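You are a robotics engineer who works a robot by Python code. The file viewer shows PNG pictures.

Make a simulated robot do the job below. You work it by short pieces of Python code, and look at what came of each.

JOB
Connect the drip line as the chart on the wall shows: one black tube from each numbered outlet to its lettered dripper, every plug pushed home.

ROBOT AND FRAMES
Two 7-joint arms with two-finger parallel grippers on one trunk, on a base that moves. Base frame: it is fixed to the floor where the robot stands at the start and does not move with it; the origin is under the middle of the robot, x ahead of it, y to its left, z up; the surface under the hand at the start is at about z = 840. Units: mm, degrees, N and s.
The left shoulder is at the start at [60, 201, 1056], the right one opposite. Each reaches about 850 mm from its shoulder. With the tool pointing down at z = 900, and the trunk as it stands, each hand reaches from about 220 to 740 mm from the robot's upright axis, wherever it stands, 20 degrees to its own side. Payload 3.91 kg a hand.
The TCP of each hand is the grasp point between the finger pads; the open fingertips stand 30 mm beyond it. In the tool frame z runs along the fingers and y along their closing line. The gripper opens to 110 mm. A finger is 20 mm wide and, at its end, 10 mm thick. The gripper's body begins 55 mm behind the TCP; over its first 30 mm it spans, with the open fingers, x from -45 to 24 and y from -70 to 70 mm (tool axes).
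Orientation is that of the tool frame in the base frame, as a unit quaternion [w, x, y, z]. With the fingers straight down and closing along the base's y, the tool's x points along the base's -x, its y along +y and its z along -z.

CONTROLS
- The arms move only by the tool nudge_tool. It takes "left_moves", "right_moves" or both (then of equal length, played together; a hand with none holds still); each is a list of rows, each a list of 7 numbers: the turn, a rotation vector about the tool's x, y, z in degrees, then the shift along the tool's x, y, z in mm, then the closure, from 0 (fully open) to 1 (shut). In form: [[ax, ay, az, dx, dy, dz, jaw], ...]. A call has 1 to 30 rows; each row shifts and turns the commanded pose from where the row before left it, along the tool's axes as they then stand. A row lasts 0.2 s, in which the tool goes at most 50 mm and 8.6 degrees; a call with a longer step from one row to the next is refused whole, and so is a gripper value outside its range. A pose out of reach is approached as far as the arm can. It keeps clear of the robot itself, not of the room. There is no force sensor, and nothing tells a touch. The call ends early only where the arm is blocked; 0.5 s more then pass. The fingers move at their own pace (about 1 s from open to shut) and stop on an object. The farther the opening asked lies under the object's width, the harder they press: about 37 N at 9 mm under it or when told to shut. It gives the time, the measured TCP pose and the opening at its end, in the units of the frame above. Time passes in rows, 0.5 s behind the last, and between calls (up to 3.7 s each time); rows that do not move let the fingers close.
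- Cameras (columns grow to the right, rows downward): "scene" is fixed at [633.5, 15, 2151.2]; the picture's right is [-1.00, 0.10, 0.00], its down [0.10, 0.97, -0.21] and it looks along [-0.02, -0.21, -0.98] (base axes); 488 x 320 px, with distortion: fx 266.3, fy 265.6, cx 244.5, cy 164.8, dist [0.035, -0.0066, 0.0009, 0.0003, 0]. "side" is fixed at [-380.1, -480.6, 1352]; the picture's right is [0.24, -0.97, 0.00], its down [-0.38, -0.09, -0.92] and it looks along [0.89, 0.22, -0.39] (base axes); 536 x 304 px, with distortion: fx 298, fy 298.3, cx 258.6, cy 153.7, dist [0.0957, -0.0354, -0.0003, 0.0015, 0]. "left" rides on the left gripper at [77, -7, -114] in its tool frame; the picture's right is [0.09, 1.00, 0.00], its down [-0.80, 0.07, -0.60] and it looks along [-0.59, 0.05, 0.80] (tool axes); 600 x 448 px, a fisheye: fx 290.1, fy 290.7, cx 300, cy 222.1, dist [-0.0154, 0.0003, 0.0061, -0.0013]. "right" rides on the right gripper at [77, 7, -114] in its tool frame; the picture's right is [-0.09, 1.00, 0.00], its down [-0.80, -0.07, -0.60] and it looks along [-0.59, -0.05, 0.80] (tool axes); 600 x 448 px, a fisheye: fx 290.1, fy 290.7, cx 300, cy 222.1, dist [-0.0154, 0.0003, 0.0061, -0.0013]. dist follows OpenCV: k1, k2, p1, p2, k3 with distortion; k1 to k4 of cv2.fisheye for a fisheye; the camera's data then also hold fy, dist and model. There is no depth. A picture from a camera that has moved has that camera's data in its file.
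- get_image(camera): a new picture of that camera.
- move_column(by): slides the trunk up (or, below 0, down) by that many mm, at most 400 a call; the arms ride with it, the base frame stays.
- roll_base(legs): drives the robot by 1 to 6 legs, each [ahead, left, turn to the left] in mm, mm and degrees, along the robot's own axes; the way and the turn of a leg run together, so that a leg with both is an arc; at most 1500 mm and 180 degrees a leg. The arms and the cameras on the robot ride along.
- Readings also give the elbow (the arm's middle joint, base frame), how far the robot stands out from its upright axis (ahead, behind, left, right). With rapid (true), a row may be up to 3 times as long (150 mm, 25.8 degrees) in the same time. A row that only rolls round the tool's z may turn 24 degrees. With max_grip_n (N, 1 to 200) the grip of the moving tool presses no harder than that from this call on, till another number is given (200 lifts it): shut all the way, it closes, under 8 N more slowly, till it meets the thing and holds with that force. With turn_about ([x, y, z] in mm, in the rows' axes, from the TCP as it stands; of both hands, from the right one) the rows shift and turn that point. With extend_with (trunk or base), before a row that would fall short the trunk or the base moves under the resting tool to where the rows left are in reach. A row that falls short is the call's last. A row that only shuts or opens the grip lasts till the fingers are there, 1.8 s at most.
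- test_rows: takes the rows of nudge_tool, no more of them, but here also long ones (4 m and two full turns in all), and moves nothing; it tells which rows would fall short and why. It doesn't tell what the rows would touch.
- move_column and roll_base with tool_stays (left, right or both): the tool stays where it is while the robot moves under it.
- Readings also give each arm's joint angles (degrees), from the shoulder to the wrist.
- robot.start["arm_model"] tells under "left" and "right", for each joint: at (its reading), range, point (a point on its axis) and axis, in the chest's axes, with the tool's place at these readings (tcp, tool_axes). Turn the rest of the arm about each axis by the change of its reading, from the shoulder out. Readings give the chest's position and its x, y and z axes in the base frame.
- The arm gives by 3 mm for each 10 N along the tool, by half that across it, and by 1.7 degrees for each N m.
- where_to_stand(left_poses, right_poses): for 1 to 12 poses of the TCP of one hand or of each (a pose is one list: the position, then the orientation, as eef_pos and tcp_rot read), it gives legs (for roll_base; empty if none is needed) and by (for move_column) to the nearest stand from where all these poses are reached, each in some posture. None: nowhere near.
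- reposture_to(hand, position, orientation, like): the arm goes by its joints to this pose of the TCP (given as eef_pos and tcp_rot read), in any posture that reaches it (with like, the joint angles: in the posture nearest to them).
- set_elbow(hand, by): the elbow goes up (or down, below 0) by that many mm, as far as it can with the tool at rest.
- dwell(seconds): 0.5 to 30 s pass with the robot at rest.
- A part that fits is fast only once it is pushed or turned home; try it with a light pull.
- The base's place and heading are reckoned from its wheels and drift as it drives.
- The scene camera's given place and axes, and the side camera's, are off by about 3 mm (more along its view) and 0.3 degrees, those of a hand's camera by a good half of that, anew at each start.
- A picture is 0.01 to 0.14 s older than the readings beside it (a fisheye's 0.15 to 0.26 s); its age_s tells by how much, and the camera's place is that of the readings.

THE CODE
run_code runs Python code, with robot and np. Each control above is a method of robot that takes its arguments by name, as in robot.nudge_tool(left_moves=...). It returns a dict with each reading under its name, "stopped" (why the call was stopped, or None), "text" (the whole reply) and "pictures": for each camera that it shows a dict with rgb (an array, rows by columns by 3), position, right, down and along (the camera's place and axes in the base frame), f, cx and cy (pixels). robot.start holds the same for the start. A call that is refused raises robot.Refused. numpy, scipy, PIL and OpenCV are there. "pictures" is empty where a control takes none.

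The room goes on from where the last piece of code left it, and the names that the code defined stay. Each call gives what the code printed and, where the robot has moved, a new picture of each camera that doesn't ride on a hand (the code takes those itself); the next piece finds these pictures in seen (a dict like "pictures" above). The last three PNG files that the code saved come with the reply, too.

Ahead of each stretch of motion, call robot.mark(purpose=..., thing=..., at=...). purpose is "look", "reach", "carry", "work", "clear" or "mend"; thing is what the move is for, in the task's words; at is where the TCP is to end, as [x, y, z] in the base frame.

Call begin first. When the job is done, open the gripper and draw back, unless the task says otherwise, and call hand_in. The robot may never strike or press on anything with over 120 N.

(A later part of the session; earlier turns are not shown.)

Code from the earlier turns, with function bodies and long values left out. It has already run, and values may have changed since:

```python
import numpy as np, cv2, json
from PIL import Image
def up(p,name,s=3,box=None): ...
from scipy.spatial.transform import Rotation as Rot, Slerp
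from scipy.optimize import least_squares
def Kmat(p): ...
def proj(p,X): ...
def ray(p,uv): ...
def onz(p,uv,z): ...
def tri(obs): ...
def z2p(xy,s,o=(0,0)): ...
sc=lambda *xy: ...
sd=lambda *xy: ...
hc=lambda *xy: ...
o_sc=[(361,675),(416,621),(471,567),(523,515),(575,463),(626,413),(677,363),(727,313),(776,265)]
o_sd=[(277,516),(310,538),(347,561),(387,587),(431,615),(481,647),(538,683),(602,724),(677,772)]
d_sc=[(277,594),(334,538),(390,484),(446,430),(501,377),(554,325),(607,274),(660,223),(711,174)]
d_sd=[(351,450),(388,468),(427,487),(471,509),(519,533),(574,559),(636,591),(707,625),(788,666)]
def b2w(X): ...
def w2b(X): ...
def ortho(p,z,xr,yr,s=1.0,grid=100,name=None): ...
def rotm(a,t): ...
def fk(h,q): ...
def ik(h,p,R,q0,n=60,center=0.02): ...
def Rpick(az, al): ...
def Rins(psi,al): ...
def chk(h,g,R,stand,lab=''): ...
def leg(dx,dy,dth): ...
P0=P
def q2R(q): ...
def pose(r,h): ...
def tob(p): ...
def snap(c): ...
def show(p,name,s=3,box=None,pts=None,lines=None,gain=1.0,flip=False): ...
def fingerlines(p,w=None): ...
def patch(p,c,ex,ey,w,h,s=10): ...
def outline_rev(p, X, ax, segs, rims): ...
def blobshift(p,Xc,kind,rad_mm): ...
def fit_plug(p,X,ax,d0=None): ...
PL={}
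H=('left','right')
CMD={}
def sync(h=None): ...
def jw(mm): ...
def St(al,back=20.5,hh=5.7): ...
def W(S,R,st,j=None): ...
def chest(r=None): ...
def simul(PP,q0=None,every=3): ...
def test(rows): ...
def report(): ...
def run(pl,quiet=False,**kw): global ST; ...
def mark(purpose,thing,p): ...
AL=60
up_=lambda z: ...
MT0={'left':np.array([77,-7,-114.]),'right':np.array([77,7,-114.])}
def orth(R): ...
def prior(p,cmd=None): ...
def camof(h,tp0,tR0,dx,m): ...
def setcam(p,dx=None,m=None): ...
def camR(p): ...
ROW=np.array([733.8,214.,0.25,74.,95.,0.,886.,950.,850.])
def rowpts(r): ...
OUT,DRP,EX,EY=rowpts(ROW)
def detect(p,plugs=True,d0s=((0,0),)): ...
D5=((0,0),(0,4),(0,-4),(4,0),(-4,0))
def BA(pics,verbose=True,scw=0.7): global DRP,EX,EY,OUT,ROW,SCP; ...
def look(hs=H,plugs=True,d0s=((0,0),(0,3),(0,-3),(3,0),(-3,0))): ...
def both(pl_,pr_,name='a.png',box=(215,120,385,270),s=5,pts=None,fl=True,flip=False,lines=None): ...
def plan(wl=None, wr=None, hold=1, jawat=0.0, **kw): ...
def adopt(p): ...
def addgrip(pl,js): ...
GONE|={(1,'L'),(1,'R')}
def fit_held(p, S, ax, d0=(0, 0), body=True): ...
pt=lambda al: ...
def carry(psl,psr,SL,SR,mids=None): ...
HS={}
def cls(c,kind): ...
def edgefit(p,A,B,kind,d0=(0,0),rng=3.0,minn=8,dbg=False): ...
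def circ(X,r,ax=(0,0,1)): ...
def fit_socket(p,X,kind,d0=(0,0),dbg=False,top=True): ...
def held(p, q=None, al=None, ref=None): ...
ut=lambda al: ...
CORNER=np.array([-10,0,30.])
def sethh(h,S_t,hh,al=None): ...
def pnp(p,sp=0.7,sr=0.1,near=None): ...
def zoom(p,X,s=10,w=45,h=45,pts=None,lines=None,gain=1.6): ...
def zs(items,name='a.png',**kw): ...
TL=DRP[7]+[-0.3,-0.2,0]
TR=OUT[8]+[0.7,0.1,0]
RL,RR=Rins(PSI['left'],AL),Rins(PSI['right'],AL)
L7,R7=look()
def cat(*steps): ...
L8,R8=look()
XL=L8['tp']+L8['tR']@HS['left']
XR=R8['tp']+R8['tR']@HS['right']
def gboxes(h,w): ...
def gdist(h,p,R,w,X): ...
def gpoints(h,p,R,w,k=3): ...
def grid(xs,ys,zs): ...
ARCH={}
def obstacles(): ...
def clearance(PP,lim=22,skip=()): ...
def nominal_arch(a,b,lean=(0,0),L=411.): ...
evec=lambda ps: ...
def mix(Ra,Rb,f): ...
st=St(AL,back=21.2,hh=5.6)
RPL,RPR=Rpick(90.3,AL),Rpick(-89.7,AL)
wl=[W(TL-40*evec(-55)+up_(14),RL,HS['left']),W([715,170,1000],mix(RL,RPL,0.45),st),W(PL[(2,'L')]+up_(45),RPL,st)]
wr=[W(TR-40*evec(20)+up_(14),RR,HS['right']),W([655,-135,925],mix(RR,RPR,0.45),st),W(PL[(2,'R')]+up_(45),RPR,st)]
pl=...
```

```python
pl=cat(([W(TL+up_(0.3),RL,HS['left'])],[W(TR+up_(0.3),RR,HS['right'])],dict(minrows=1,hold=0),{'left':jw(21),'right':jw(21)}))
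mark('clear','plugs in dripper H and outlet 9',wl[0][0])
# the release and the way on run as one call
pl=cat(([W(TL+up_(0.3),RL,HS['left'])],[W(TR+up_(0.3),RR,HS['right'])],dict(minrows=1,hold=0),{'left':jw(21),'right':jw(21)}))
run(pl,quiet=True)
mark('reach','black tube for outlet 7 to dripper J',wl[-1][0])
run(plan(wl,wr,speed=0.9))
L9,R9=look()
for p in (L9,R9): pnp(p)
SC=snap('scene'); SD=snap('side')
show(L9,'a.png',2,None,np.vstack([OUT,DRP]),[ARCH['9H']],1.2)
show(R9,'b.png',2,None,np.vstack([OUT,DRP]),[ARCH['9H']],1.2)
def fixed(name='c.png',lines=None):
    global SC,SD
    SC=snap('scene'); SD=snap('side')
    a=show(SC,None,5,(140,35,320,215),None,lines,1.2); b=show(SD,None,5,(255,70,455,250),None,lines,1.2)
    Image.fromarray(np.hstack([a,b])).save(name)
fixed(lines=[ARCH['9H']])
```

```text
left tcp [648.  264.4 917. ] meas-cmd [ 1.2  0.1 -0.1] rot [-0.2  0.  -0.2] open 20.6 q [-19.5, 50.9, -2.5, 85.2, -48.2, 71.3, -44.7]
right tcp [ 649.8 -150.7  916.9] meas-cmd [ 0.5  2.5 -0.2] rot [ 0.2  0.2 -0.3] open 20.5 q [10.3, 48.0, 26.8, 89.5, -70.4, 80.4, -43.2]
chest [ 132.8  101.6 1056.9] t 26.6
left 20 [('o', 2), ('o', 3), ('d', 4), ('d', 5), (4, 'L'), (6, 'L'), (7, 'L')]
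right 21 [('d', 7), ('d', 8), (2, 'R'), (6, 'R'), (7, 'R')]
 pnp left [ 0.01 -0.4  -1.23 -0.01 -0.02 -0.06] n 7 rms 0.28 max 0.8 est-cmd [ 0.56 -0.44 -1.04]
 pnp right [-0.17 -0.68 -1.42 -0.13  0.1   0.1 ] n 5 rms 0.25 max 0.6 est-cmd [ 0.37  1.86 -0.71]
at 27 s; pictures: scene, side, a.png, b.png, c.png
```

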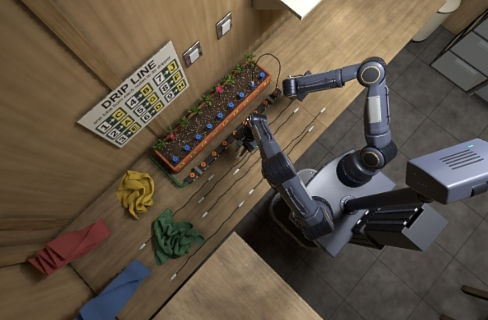

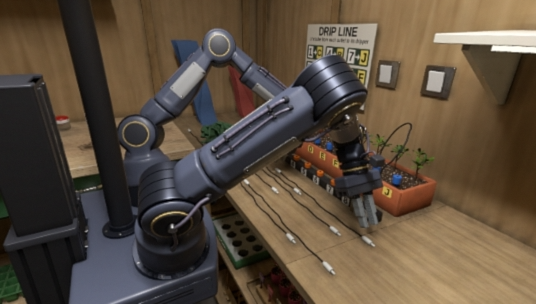

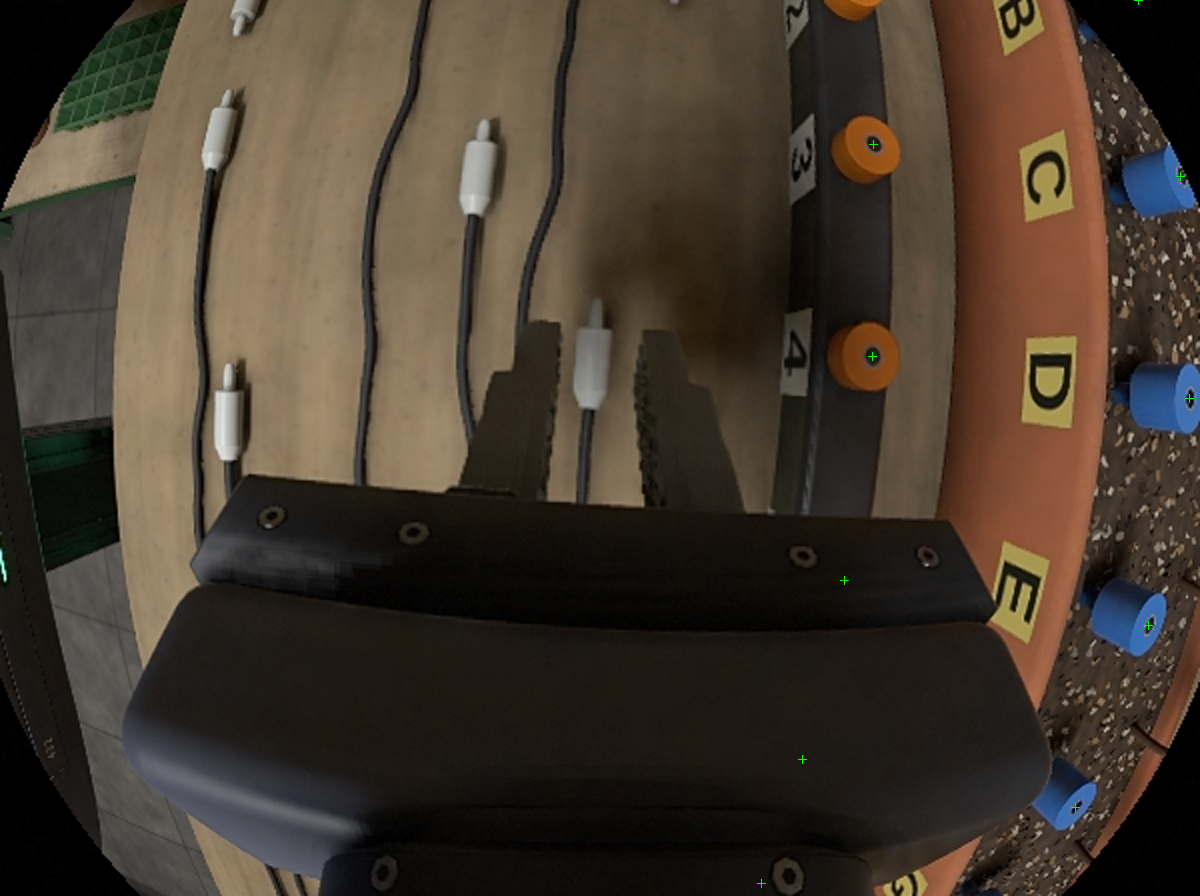

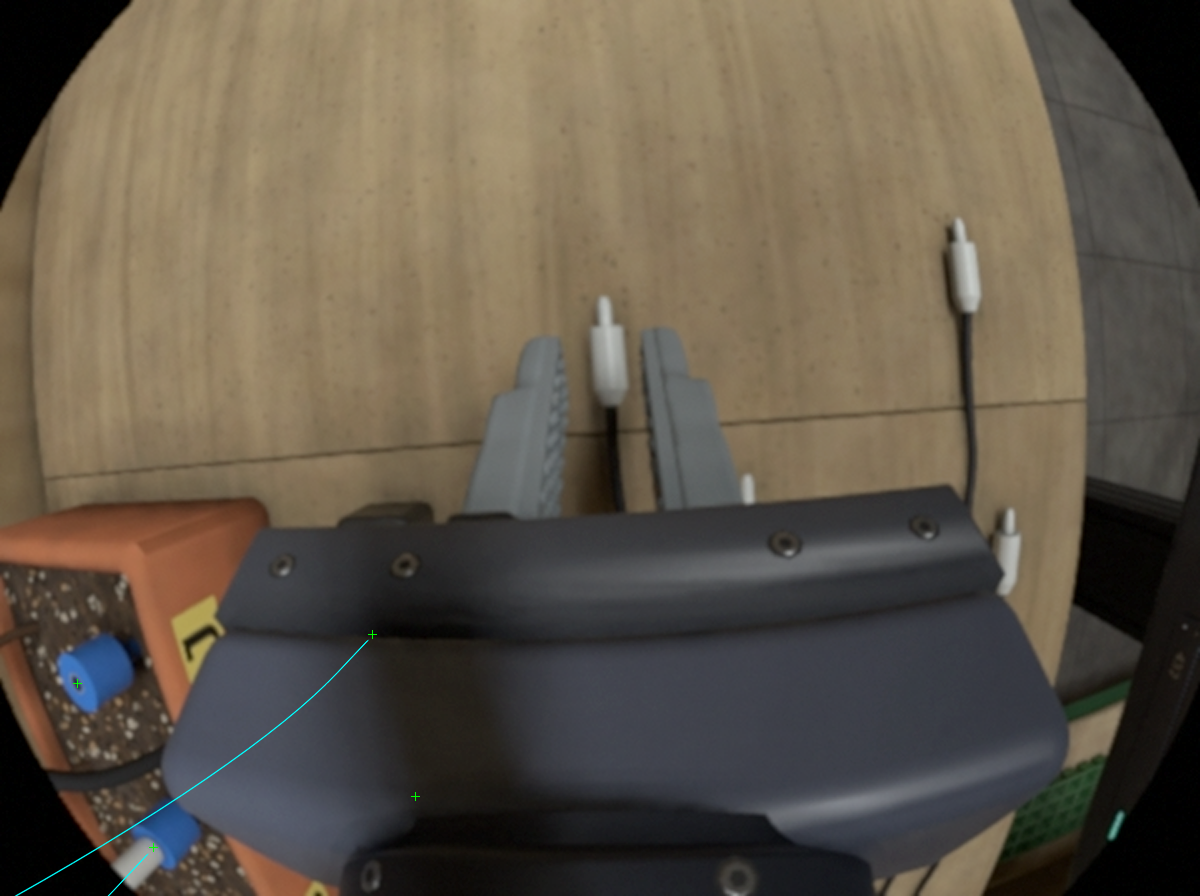

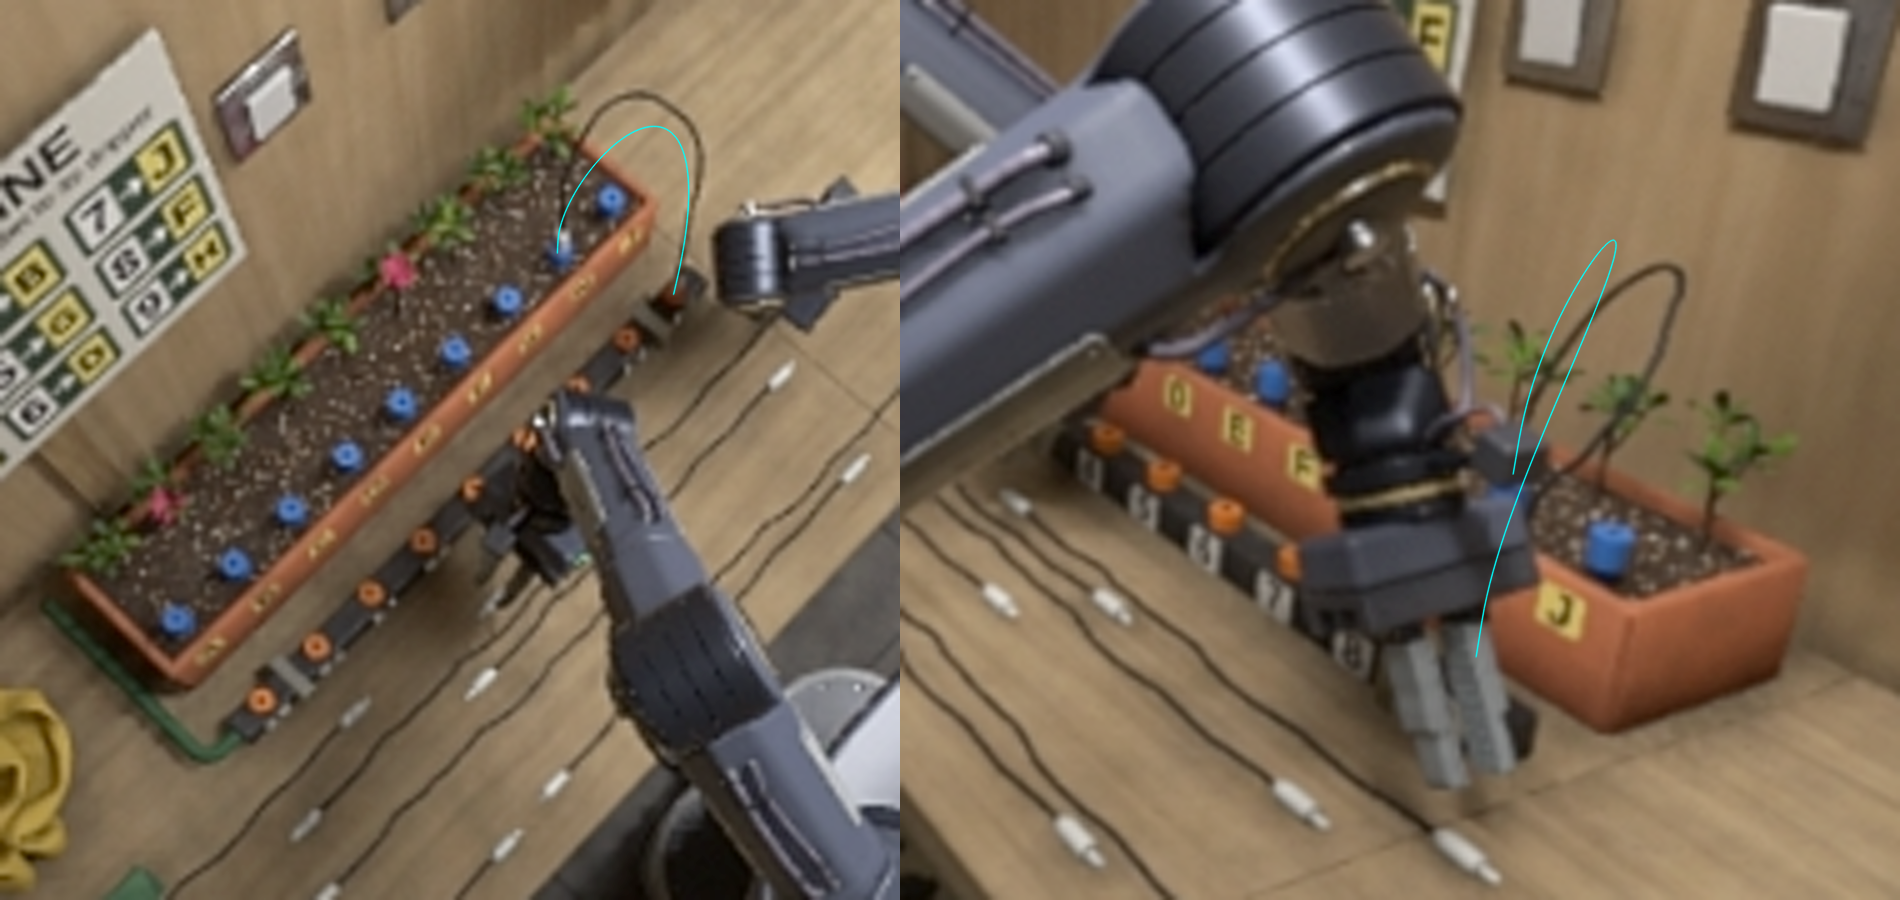

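```python
def resamp(C,n):
    s=np.r_[0,np.cumsum(np.linalg.norm(np.diff(C,axis=0),axis=1))]; t=np.linspace(0,s[-1],n)
    return np.c_[[np.interp(t,s,C[:,i]) for i in range(3)]].T
def fit_arch(a,b,views,init=None,L=411.,n=18):
    a=np.array(a)+up_(28.5); b=np.array(b)+up_(28.5); ds=L/(n-1)
    C0=resamp(init[2:-2],n)
    def full(x): return np.vstack([a,x.reshape(-1,3),b])
    def f(x):
        C=full(x); r=[(np.linalg.norm(np.diff(C,axis=0),axis=1)-ds)*1.0]
        E=np.vstack([a-up_(ds),C,b-up_(ds)]); r.append((np.diff(E,2,axis=0)*0.12).ravel())
        for p,U in views:
            q=proj(p,C); A_=q[:-1]; D=q[1:]-A_
            for u in U:
                t=np.clip(((u-A_)*D).sum(1)/np.maximum((D*D).sum(1),1e-9),0,1); e=A_+t[:,None]*D-u; k=np.argmin((e*e).sum(1)); r.append(e[k]*(1.0 if p['cam'] in('scene','side') else 0.3))
        return np.concatenate(r)
    C=resamp(full(least_squares(f,C0[1:-1].ravel(),max_nfev=60).x),70)
    return np.vstack([a-up_(24),a-up_(12),C,b-up_(12),b-up_(24)])
fsc=lambda L:z2p(np.array(L),5,(140,35))+[0.3,0.9]; fsd=lambda L:z2p(np.array(L)-[900,0],5,(255,70))+[0.6,-0.2]
# re-register the fixed cameras on the socket row
def regfixed(name,uvs):
    p=tob(P0[name]); X=np.vstack([OUT,DRP])
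    def mk(d):
        q=dict(p); R=camR(p)@Rot.from_rotvec(np.radians(d[3:])).as_matrix(); q['right'],q['down'],q['along']=R; q['position']=p['position']+d[:3]; return q
    s=least_squares(lambda d:np.r_[(proj(mk(d),X)-uvs).ravel()/0.3,d[:3]/4,d[3:]/0.4],np.zeros(6)); print(name,s.x); q=mk(s.x)
    return {k:q[k] for k in('position','right','down','along')}
FIX={'scene':regfixed('scene',np.array([sc(*u) for u in o_sc+d_sc])),'side':regfixed('side',np.array([sd(*u) for u in o_sd+d_sd]))}
_snap=snap
def snap(c):
    p=_snap(c)
    if c in FIX: p.update(FIX[c])
    return p
fsc=lambda L:z2p(np.array(L),5,(140,35)); fsd=lambda L:z2p(np.array(L)-[900,0],5,(255,70))
SC=snap('scene'); SD=snap('side')
ARCH['9H']=fit_arch(OUT[8],DRP[7],[(SC,fsc([(563,180),(578,140),(600,105),(638,93),(672,108),(697,145),(700,185),(688,235)])),(SD,fsd([(1540,385),(1570,335),(1610,292),(1650,270),(1675,268),(1683,295),(1665,350),(1640,400),(1600,450),(1550,490)])),(R9,z2p(np.array([(60,778),(110,775),(155,758)]),2))],nominal_arch(OUT[8],DRP[7],(20,-70)))
print(ARCH['9H'][::5])
fixed(lines=[ARCH['9H']])
def plugpos(p,k,az=None):
    ax=EY*(1 if k[1]=='L' else -1) if az is None else evec(az); best=None
    for d0 in D5:
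        r=fit_held(p,PL[k],ax,d0)
        if r and r['rms']<0.4 and abs(r['grow'])<0.8 and (best is None or r['n']>best['n']): best=r
    if best is None: print(k,'no fit'); return PL[k]
    X=onz(p,best['uv'],ROW[8])[0]; print(k,X,'was',PL[k],best['n'],'%.2f'%best['rms']); return X
A_=plugpos(L9,(2,'L')); B_=plugpos(R9,(2,'R'))
```

```text
scene [-2.2  2.   3.4 -0.2 -0.2 -0.3]
side [ 2.6 -2.9  3.6  0.1 -0.  -0.2]
[[ 736.6  -82.2  888.3]
 [ 738.   -84.3  930.2]
 [ 741.2  -89.1  959.8]
 [ 746.3  -96.1  988.6]
 [ 754.8 -107.8 1014.7]
 [ 767.6 -119.7 1038.8]
 [ 783.8 -121.9 1063.8]
 [ 802.5 -115.3 1086.2]
 [ 822.6 -100.1 1101.8]
 [ 838.8  -76.5 1104. ]
 [ 845.4  -51.5 1090.2]
 [ 845.1  -32.2 1067.4]
 [ 841.8  -19.8 1040.2]
 [ 837.   -12.2 1011.5]
 [ 832.7   -7.9  982.1]]
(2, 'L') [646.9 291.6 846.7] was [646.6 291.8 846.7] 17 0.15
(2, 'R') [ 649.5 -181.2  846.7] was [ 649.5 -180.7  846.7] 17 0.11
at 27 s; pictures: c.png
```

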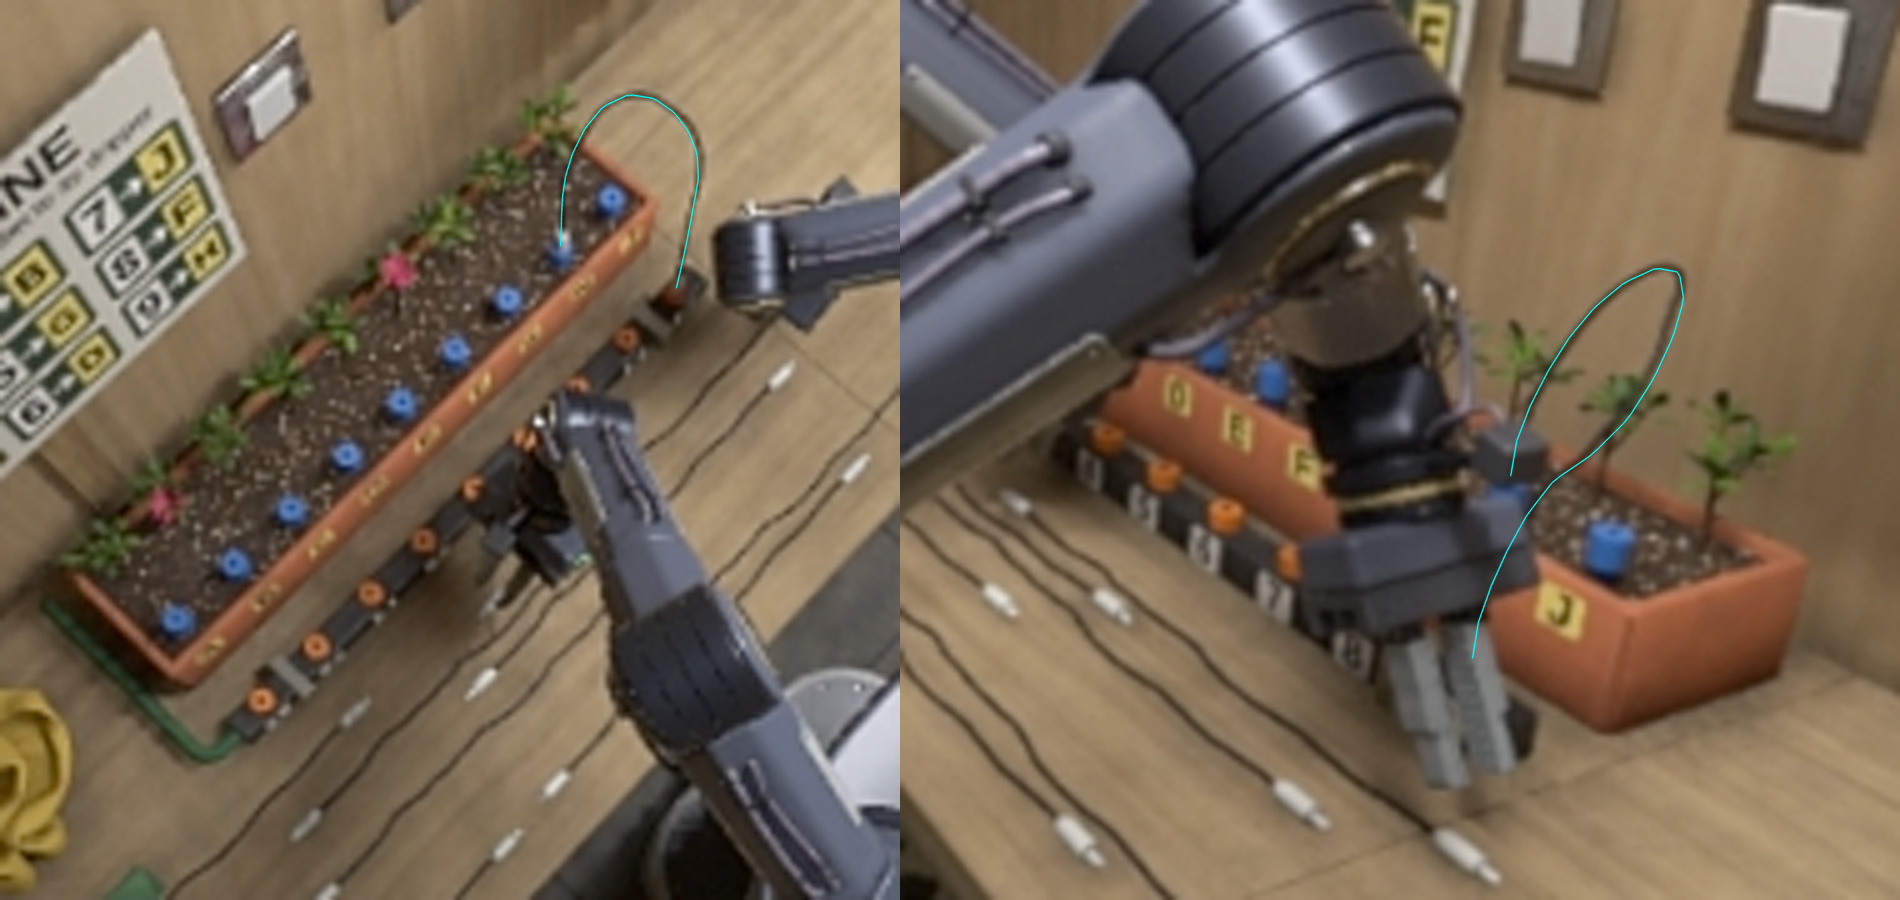

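```python
def grasp(t,Xs,pics,Rs,name,st_=None):
    s=st if st_ is None else st_
    for p in pics: adopt(p)
    w={h:[W(Xs[h]+up_(12),Rs[h],s),W(Xs[h],Rs[h],s)] if h in Xs else None for h in H}
    mark('reach',name,[v for v in w.values() if v][0][-1][0])
    run(addgrip(plan(w['left'],w['right'],speed=0.35,hold=1),{h:1 for h in Xs}))
def inhand(p,al=None,hh=5.5,st_=None):
    al=al or AL; s=st if st_ is None else st_; h=p['cam']; best=None
    for d0 in D5:
        r=fit_held(p,p['tp']+p['tR']@s,p['tR']@pt(al),d0)
        if r and r['rms']<0.4 and abs(r['grow'])<0.8 and (best is None or r['n']>best['n']): best=r
    if best is None: print(h,'no fit'); HS[h]=s.copy(); return
    X=onz(p,best['uv'],ROW[8])[0]; S_t=(X-p['tp'])@p['tR']; h0=ut(al)@(S_t-CORNER)
    HS[h]=sethh(h,S_t,min(5.7,(min(h0,5.8)+hh)/2),al); print(h,'in hand',HS[h],'hh seen %.1f'%h0,'back %.1f'%(pt(al)@(HS[h]-CORNER)),best['n'])
grasp(2,{'left':A_,'right':B_},[L9,R9],{'left':RPL,'right':RPR},'plugs of the black tube for outlet 7 to dripper J')
GONE|={(2,'L'),(2,'R')}
La,Ra=look()
for p in (La,Ra): pnp(p); inhand(p)
both(La,Ra,pts=[La['tp']+La['tR']@HS['left'],Ra['tp']+Ra['tR']@HS['right']],fl=False)
```

```text
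left tcp [648.8 263.2 871.1] meas-cmd [ 1.7 -0.9 -1. ] rot [ 0.2 -0.1  0.3] open 10.7 q [-18.7, 56.0, -3.7, 85.2, -49.7, 67.0, -41.1]
right tcp [ 650.3 -154.   873.8] meas-cmd [ 0.9 -0.3  1.7] rot [ 0.2 -0.1 -0.2] open 10.5 q [11.7, 52.5, 25.3, 90.2, -74.1, 76.7, -39.7]
chest [ 132.   101.1 1054.6] t 28.5
left 30 [('o', 2), ('o', 3), (4, 'L'), (6, 'L'), (7, 'L')]
right 31 [(6, 'R'), (7, 'R')]
 pnp left [-1.39  0.21 -0.41 -0.08 -0.02  0.02] n 5 rms 0.36 max 0.7 est-cmd [ 0.76 -0.45 -0.36]
left in hand [11.2 -0.1 35.7] hh seen 5.9 back 21.2 17
 pnp right [ 0.23 -1.73 -0.34 -0.04 -0.03  0.02] n 2 rms 0.11 max 0.2 est-cmd [ 1.27 -1.63  1.72]
right in hand [ 9.2 -0.2 35.7] hh seen 4.0 back 19.5 17
at 29 s; pictures: scene, side, a.png
```

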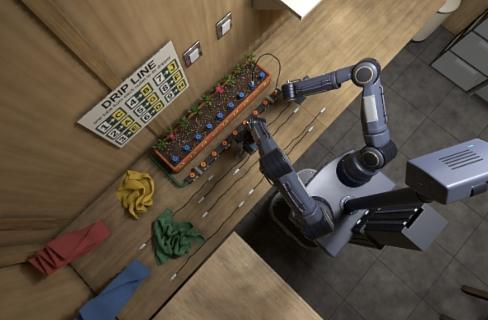

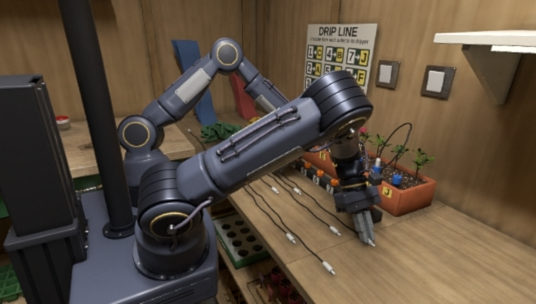

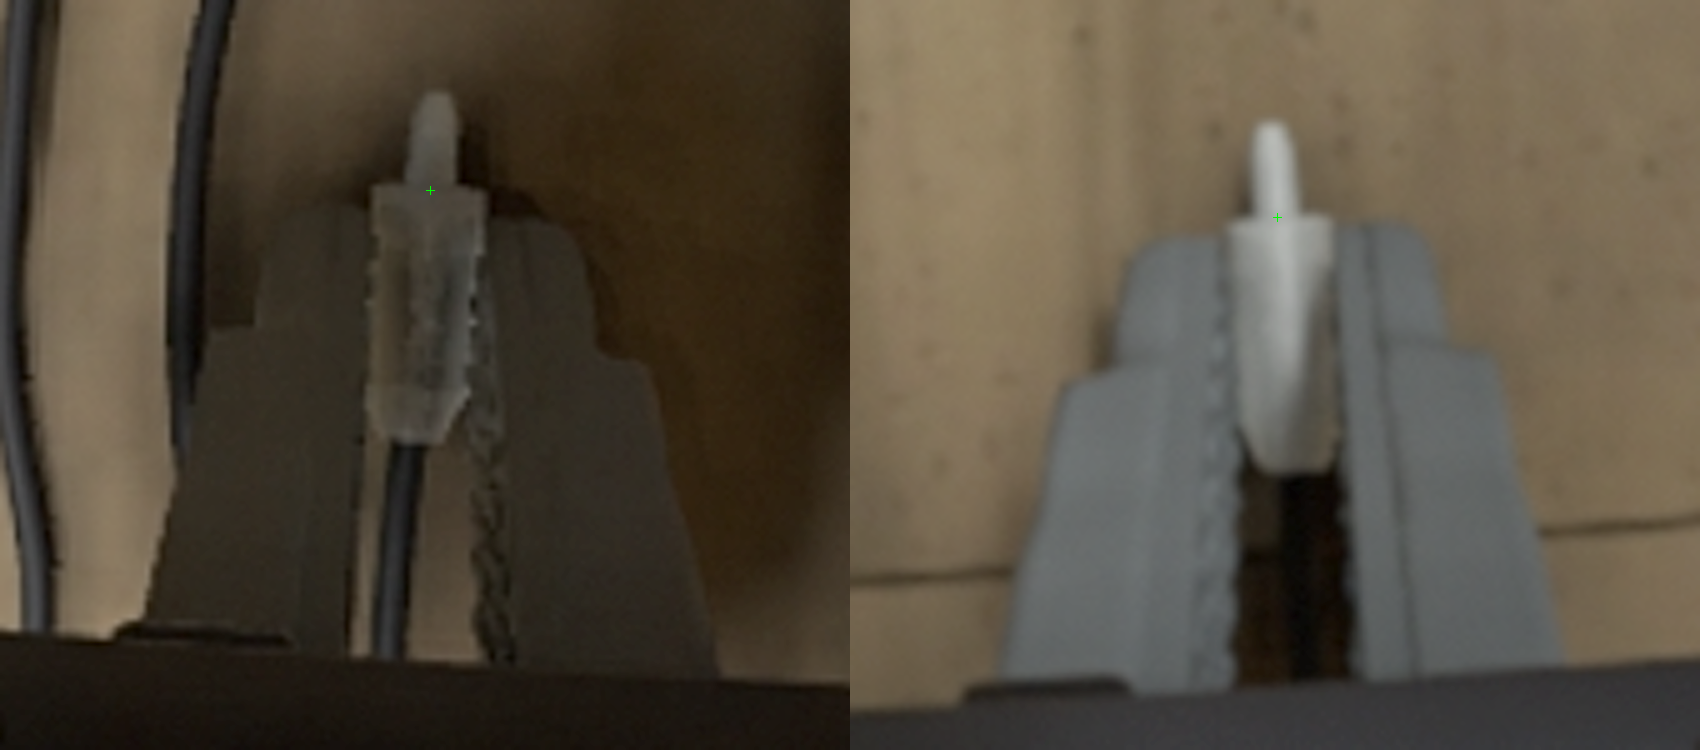

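```python
HH={'left':5.6,'right':6.0}
def inhand(p,al=None,st_=None):
    al=al or AL; s=st if st_ is None else st_; h=p['cam']; best=None
    for d0 in D5:
        r=fit_held(p,p['tp']+p['tR']@s,p['tR']@pt(al),d0)
        if r and r['rms']<0.4 and abs(r['grow'])<0.8 and (best is None or r['n']>best['n']): best=r
    if best is None: print(h,'no fit'); HS[h]=s.copy(); return
    X=onz(p,best['uv'],ROW[8])[0]; S_t=(X-p['tp'])@p['tR']; h0=ut(al)@(S_t-CORNER)
    HS[h]=sethh(h,S_t,HH[h],al); print(h,'in hand',HS[h],'hh seen %.1f'%h0,'back %.1f'%(pt(al)@(HS[h]-CORNER)),best['n'])
inhand(La); inhand(Ra)
def adopt(p,g=0.7):
    h=p['cam']; CMD[h][0]=CMD[h][0]+g*(p['tp']-CMD[h][0]); CMD[h][1]=mix(CMD[h][1],p['tR'],g)
def Sof(h): return CMD[h][0]+CMD[h][1]@HS[h]
def way(h,pts,R1,al=None):
    R0_=CMD[h][1]; return [W(X,mix(R0_,R1,f),HS[h]) for X,f in pts]
RL,RR=Rins(-25,AL),Rins(76,AL); TL,TR=OUT[6],DRP[8]
wl=way('left',[(Sof('left')+[-8,-20,55],0.04),([660,170,1000],0.55),([700,85,1000],0.95),(TL+[-6,3,46],1),(TL+up_(16),1)],RL)
wr=way('right',[(Sof('right')+[-8,3,55],0.04),([680,-195,1030],0.6),([810,-180,1060],0.98),(TR+[-4,-28,36],1),(TR+up_(16),1)],RR)
pl=plan(wl,wr,speed=0.8,hold=2); print(len(pl[0]['left'])); clearance(pl[1]); simul(pl[1],every=4); print(test(pl[0]))
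def span(PP):
    d=[np.linalg.norm((a[0]+a[1]@(HS['left']-28.5*pt(AL)))-(b[0]+b[1]@(HS['right']-28.5*pt(AL)))) for a,b in zip(PP['left'],PP['right'])]; print('span',np.round(d).astype(int))
span(pl[1])
```

```text
left in hand [11.2 -0.1 35.8] hh seen 5.9 back 21.2 17
right in hand [ 9.8 -0.1 34.5] hh seen 4.0 back 19.4 17
25
  near: left sockets row 22 / 25 20 tip [727.  60. 884.] 
  near: right sockets row 22 / 25 18 tip [842. -87. 948.] 
  near: right arch9H row 22 / 25 -1 body [ 777. -122. 1054.] [17, 23, 26, 27, 30, 35, 43, 54, 68, 83, 91, 84, 72, 63, 58, 55, 51, 48, 35, 29, 32, 12, -1, -1, -1]
  hand-hand min 68 at row 0
left 3 [-21.  45.  -1.  87. -41.  67. -39.] e0 wrist [ 631.  162. 1142.]
left 7 [-21.  35.   1.  91. -33.  55. -29.] e0 wrist [ 605.  184. 1198.]
left 11 [-22.  28.   1.  98. -29.  38. -15.] e0 wrist [ 569.  196. 1219.]
left 15 [-34.  29. -14. 107. -35.   9.  11.] e0 wrist [ 540.  187. 1177.]
left 19 [-51.  47. -37. 109. -20. -21.  22.] e0 wrist [ 537.  162. 1097.]
left 23 [-46.  58. -34. 106. -12. -31.  18.] e0 wrist [ 552.  152. 1030.]
left 24 [-46.  57. -33. 106. -12. -31.  17.] e0 wrist [ 552.  152. 1030.]
right 3 [ 14.  39.  27.  89. -57.  74. -53.] e0 wrist [ 645.  -99. 1150.]
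right 7 [ 25.  33.  32.  79. -34.  72. -73.] e0 wrist [ 653. -200. 1221.]
right 11 [ 34.  36.  37.  65. -14.  79. -85.] e0 wrist [ 666. -292. 1250.]
right 15 [ 31.  52.  38.  38.  -3.  89. -87.] e0 wrist [ 727. -349. 1220.]
right 19 [ 26.  65.  40.  26.   4.  88. -88.] e0 wrist [ 772. -335. 1148.]
right 23 [ 25.  68.  39.  35.   5.  76. -90.] e0 wrist [ 783. -278. 1092.]
right 24 [ 25.  68.  39.  35.   5.  76. -90.] e0 wrist [ 783. -278. 1092.]
every row is in reach
span [408 397 386 379 371 364 358 351 345 340 334 326 318 311 305 299 295 290 272 246 219 198 188 188 188]
at 29 s; pictures: scene, side
```

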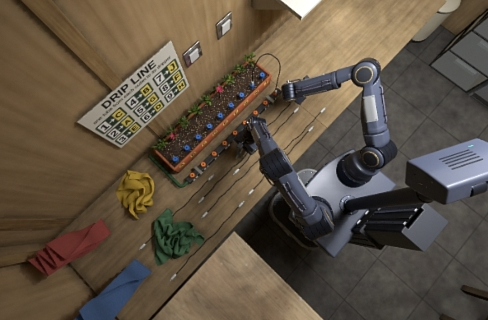

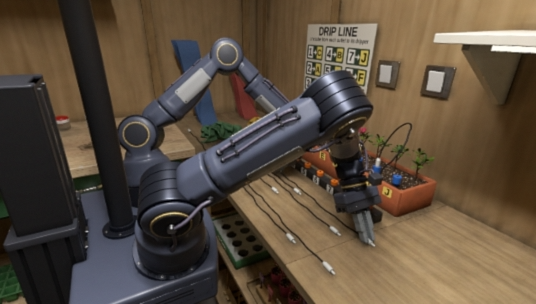

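```python
wl=way('left',[(Sof('left')+[-8,-22,55],0.04),([660,140,1000],0.55),([705,70,1000],0.95),(TL+[-5,1,46],1),(TL+up_(16),1)],RL)
wr=way('right',[(Sof('right')+[-8,3,55],0.04),([680,-190,1030],0.6),([800,-168,1060],0.98),(TR+[-4,-26,36],1),(TR+up_(16),1)],RR)
pl=plan(wl,wr,speed=0.8,hold=2); clearance(pl[1])
mark('carry','black tube to outlet 7 and dripper J',wr[-1][0])
run(pl)
def check(targets,name='a.png',sp=0.7,sr=0.1,cross=True,hs=H,al=None):
    ps=dict(zip(hs,look(hs))); items=[]; out={}
    for p in ps.values(): pnp(p,sp,sr)
    for h,T in targets.items():
        p=ps[h]; X=held(p,None,al); out[h]=X; print(h,'shoulder - socket',X-T); items.append((p,T,[X-up_(11),T]))
    if cross and len(ps)==2:
        for h,T in targets.items():
            q=ps['right' if h=='left' else 'left']; u=proj(q,T)[0]
            if (T-q['position'])@q['along']>30 and 20<u[0]<580 and 10<u[1]<270: items.append((q,T,[out[h]-up_(11),T]))
    zs(items,name,s=6,w=36,h=62)
    return ps,out
ps,Xs=check({'left':TL,'right':TR})
Image.fromarray(np.hstack([show(ps[h],None,1.5,None,None,None,1.3,True) for h in H])).save('b.png')
fixed()
```

```text
near: left sockets row 21 / 24 20 tip [727.  60. 884.] 
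  near: right sockets row 21 / 24 18 tip [842. -87. 948.] 
  near: right arch9H row 21 / 24 -1 body [ 777. -122. 1054.] [17, 24, 26, 27, 30, 36, 44, 56, 70, 86, 86, 75, 63, 54, 48, 44, 39, 28, 22, 29, 12, -1, -1, -1]
  hand-hand min 67 at row 0
left tcp [714.5  78.1 926.6] meas-cmd [ 1.6  0.8 -0.8] rot [ 0.3 -0.1 -0.1] open 10.7 q [-52.7, 62.5, -43.6, 106.0, -19.0, -33.5, 32.4]
right tcp [ 826.  -107.4  991.7] meas-cmd [-0.1 -1.6  2.3] rot [ 0.1 -0.3 -0. ] open 10.5 q [29.5, 70.8, 56.6, 36.6, -12.5, 75.4, -84.6]
chest [ 131.3  101.1 1057.5] t 34.3
left 32 [('o', 4), ('o', 5), ('o', 6), ('o', 7), ('o', 8), ('d', 4), ('d', 5)]
right 33 [('o', 0), ('o', 3), ('o', 6), ('o', 7), ('d', 0), ('d', 1), ('d', 2), ('d', 8), (3, 'R'), (4, 'L'), (5, 'R'), (9, 'R')]
 pnp left [-1.22  0.54  0.44  0.09 -0.06 -0.02] n 7 rms 0.17 max 0.3 est-cmd [-0.04  1.22  0.03]
 pnp right [-0.13 -1.76  0.5  -0.22  0.02  0.08] n 12 rms 0.96 max 2.5 est-cmd [-0.38 -2.22  1.59]
   left in tool [11.2 -0.1 35.8] was [11.2 -0.1 35.8]
left shoulder - socket [ 0.   1.3 16. ]
  held right by right [0.3 1. ] 13 0.03 0.19
   right in tool [ 9.3  0.  34.3] was [ 9.8 -0.1 34.5]
right shoulder - socket [-0.5 -2.2 18.1]
at 34 s; pictures: scene, side, a.png, b.png, c.png
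```

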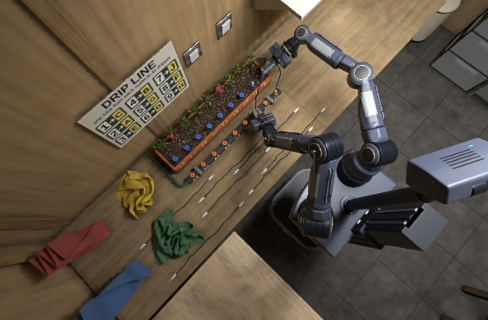

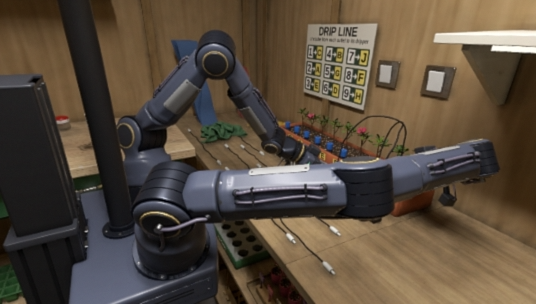

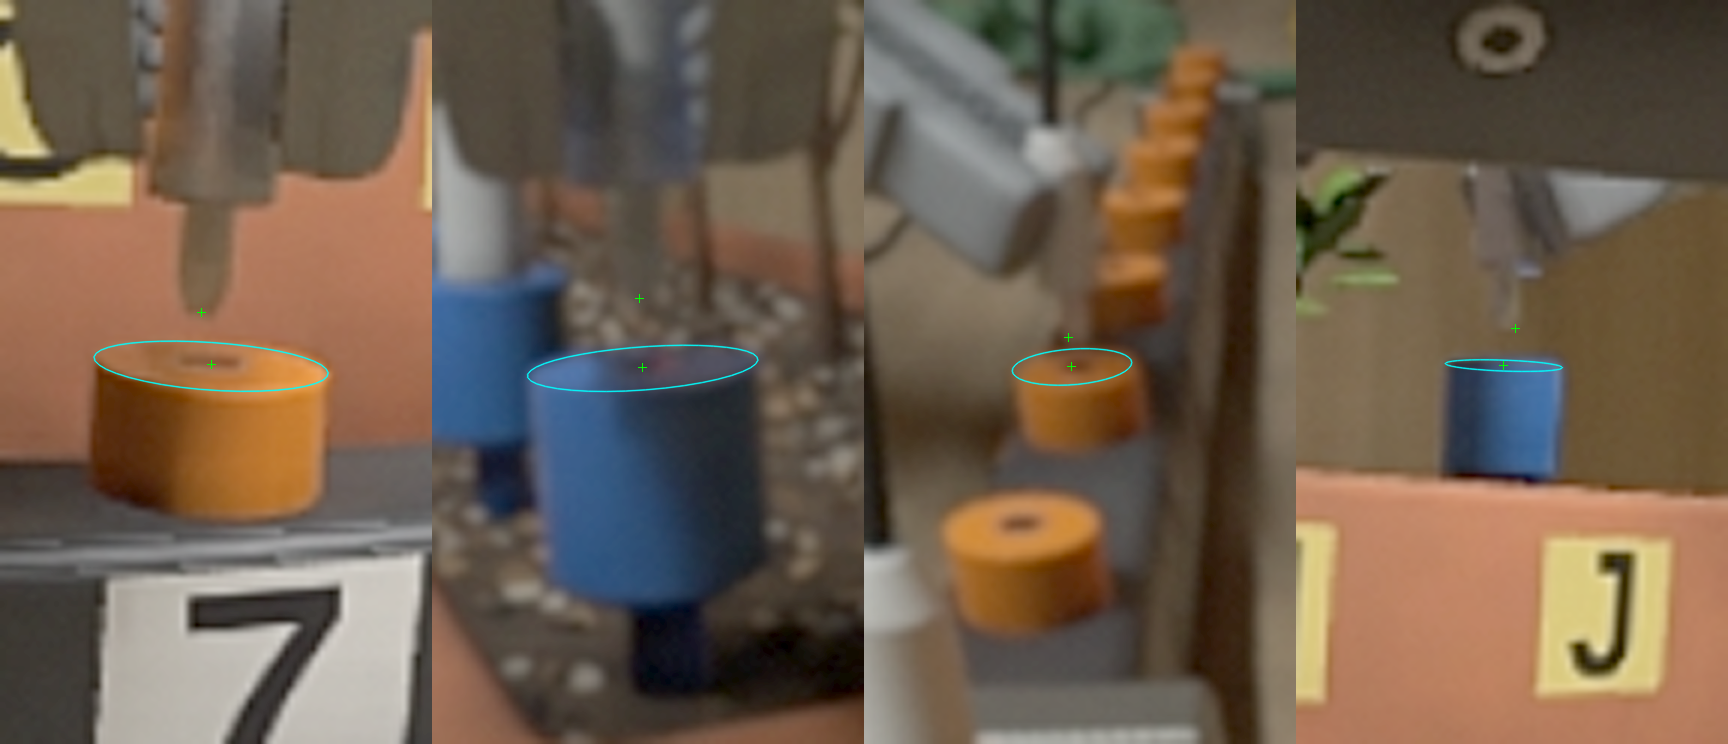

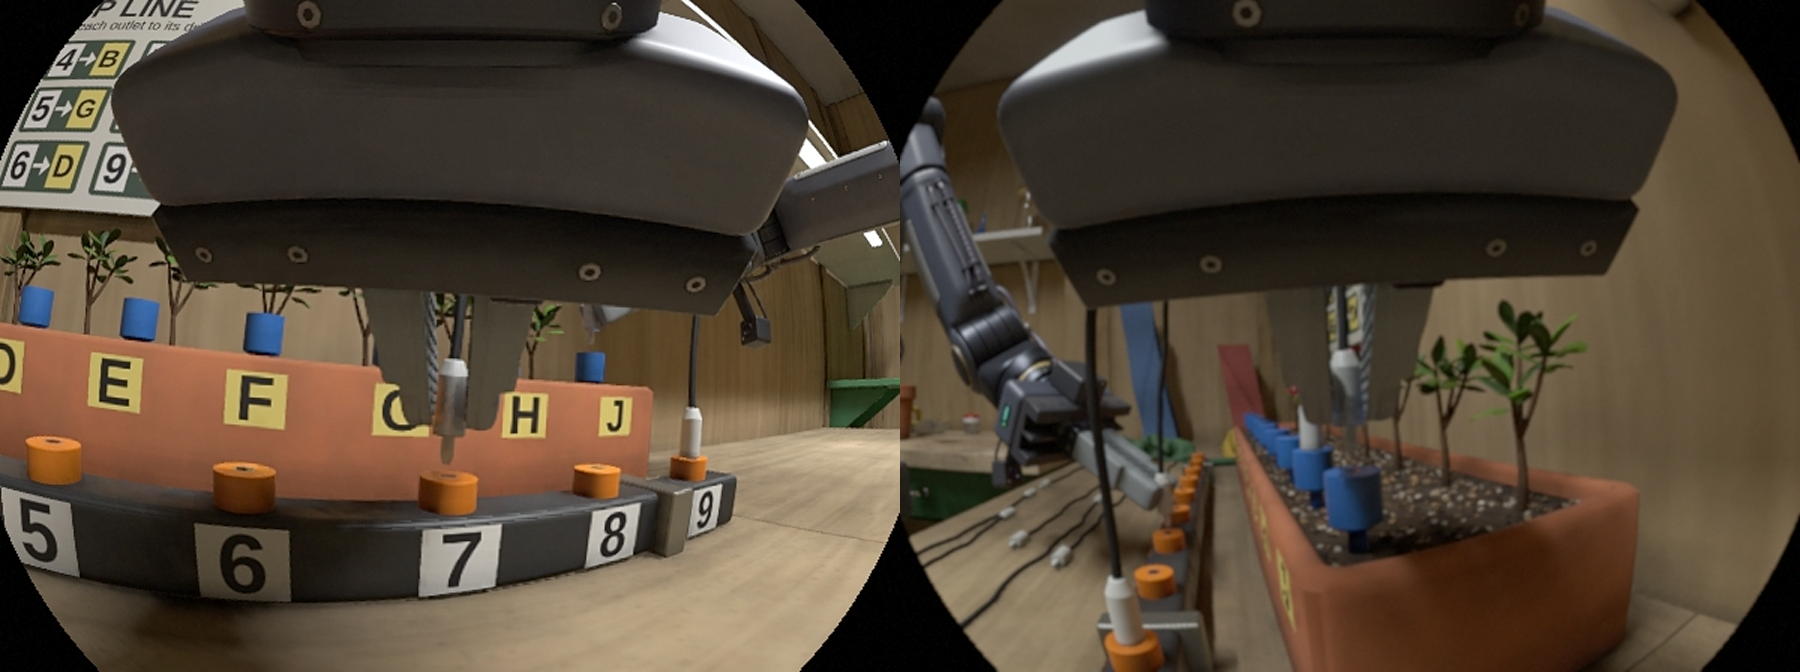

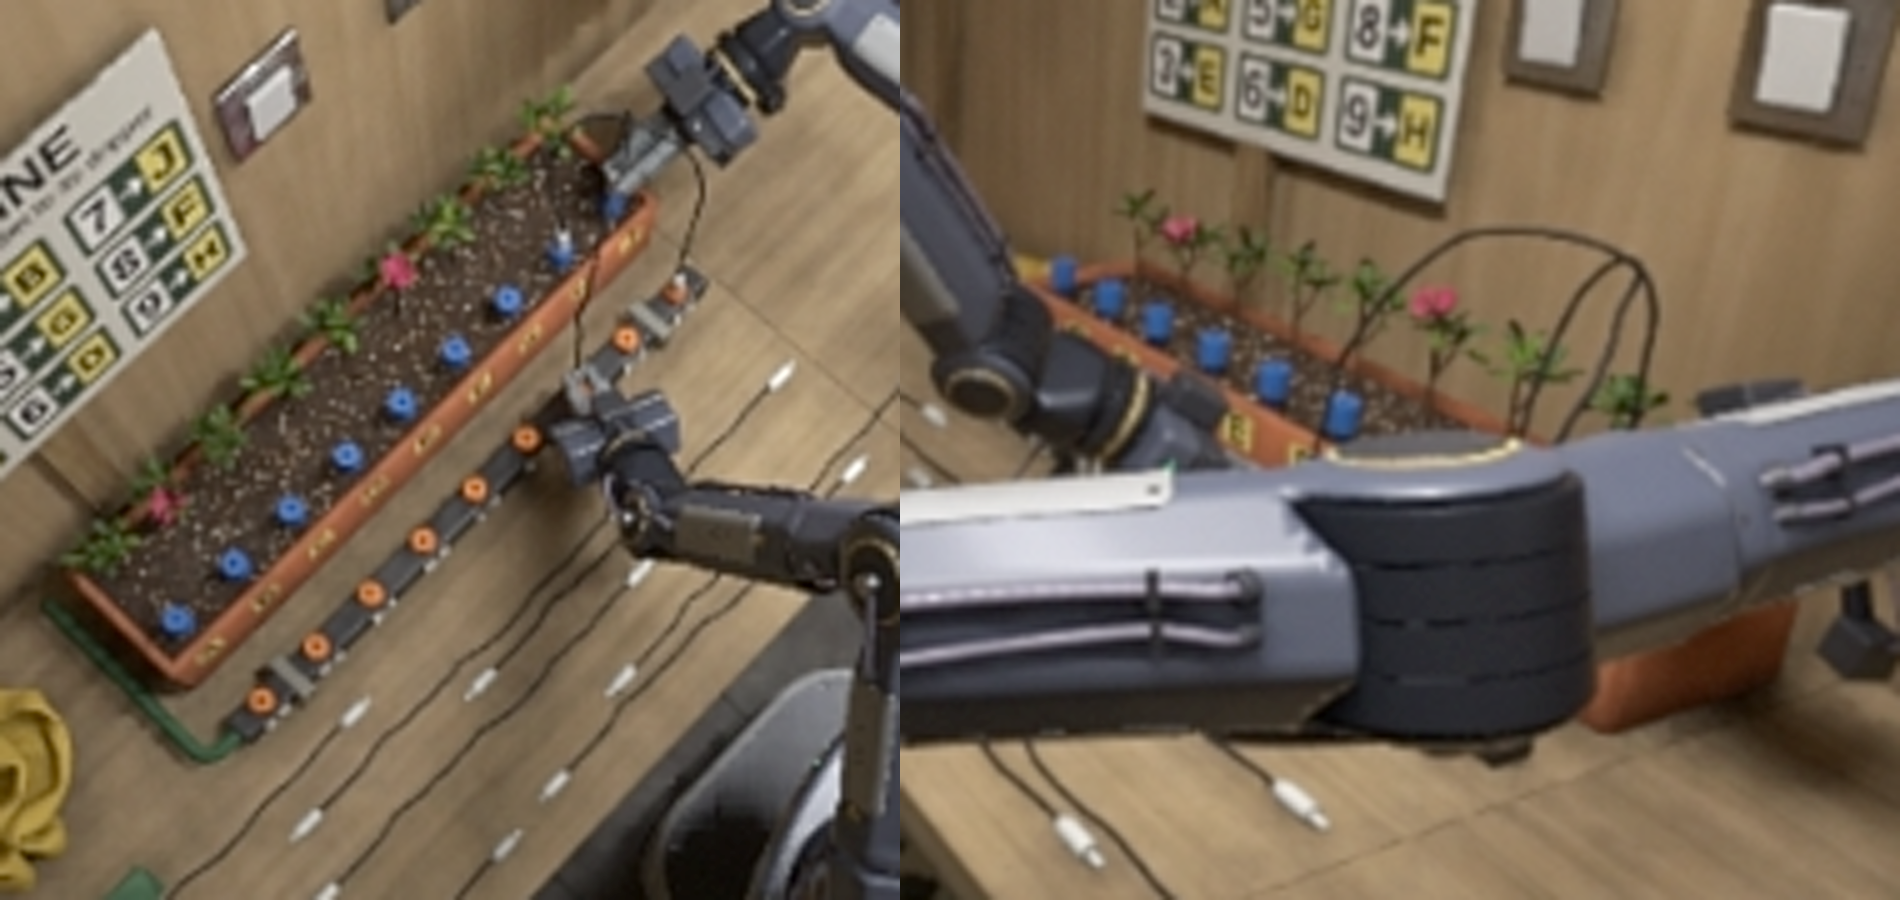

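```python
pL,pR=ps['left'],ps['right']
vert=lambda T:np.array([T+up_(z) for z in np.linspace(-22,50,10)])
a=zoom(pL,TR+up_(14),s=16,w=22,h=28,lines=[vert(TR)],gain=1.8); b=zoom(pR,TR+up_(14),s=8,w=30,h=56,lines=[vert(TR)],gain=1.8); c=zoom(pR,TL+up_(14),s=14,w=20,h=32,lines=[vert(TL)],gain=1.8)
Image.fromarray(np.hstack([a,b,c])).save('a.png')
for k,u in pR['obs'].items():
    X=OUT[k[1]] if k[0]=='o' else DRP[k[1]] if k[0]=='d' else PL[k]; print(k,u-proj(pR,X)[0],round(np.linalg.norm(X-pR['position'])))
print(pR['raw'],pR['cmd'][0],pR['tp'])
```

```text
('o', 0) [-0.  -0.5] 761
('o', 3) [0.2 0.1] 541
('o', 6) [-0.8 -0.3] 325
('o', 7) [-0.9 -0.2] 256
('d', 0) [-1.4 -1. ] 755
('d', 1) [0.3 0.4] 681
('d', 2) [1.7 1.5] 607
('d', 8) [ 0.3 -0. ] 168
(3, 'R') [0.2 0.3] 404
(4, 'L') [1.  0.6] 641
(5, 'R') [0.2 0.6] 464
(9, 'R') [-1.7  2.5] 709
(array([ 825.6, -105.6,  990.3]), array([ 826. , -107.4,  991.7])) [ 826.2 -105.8  989.4] [ 825.8 -108.   991. ]
at 34 s; pictures: a.png
```

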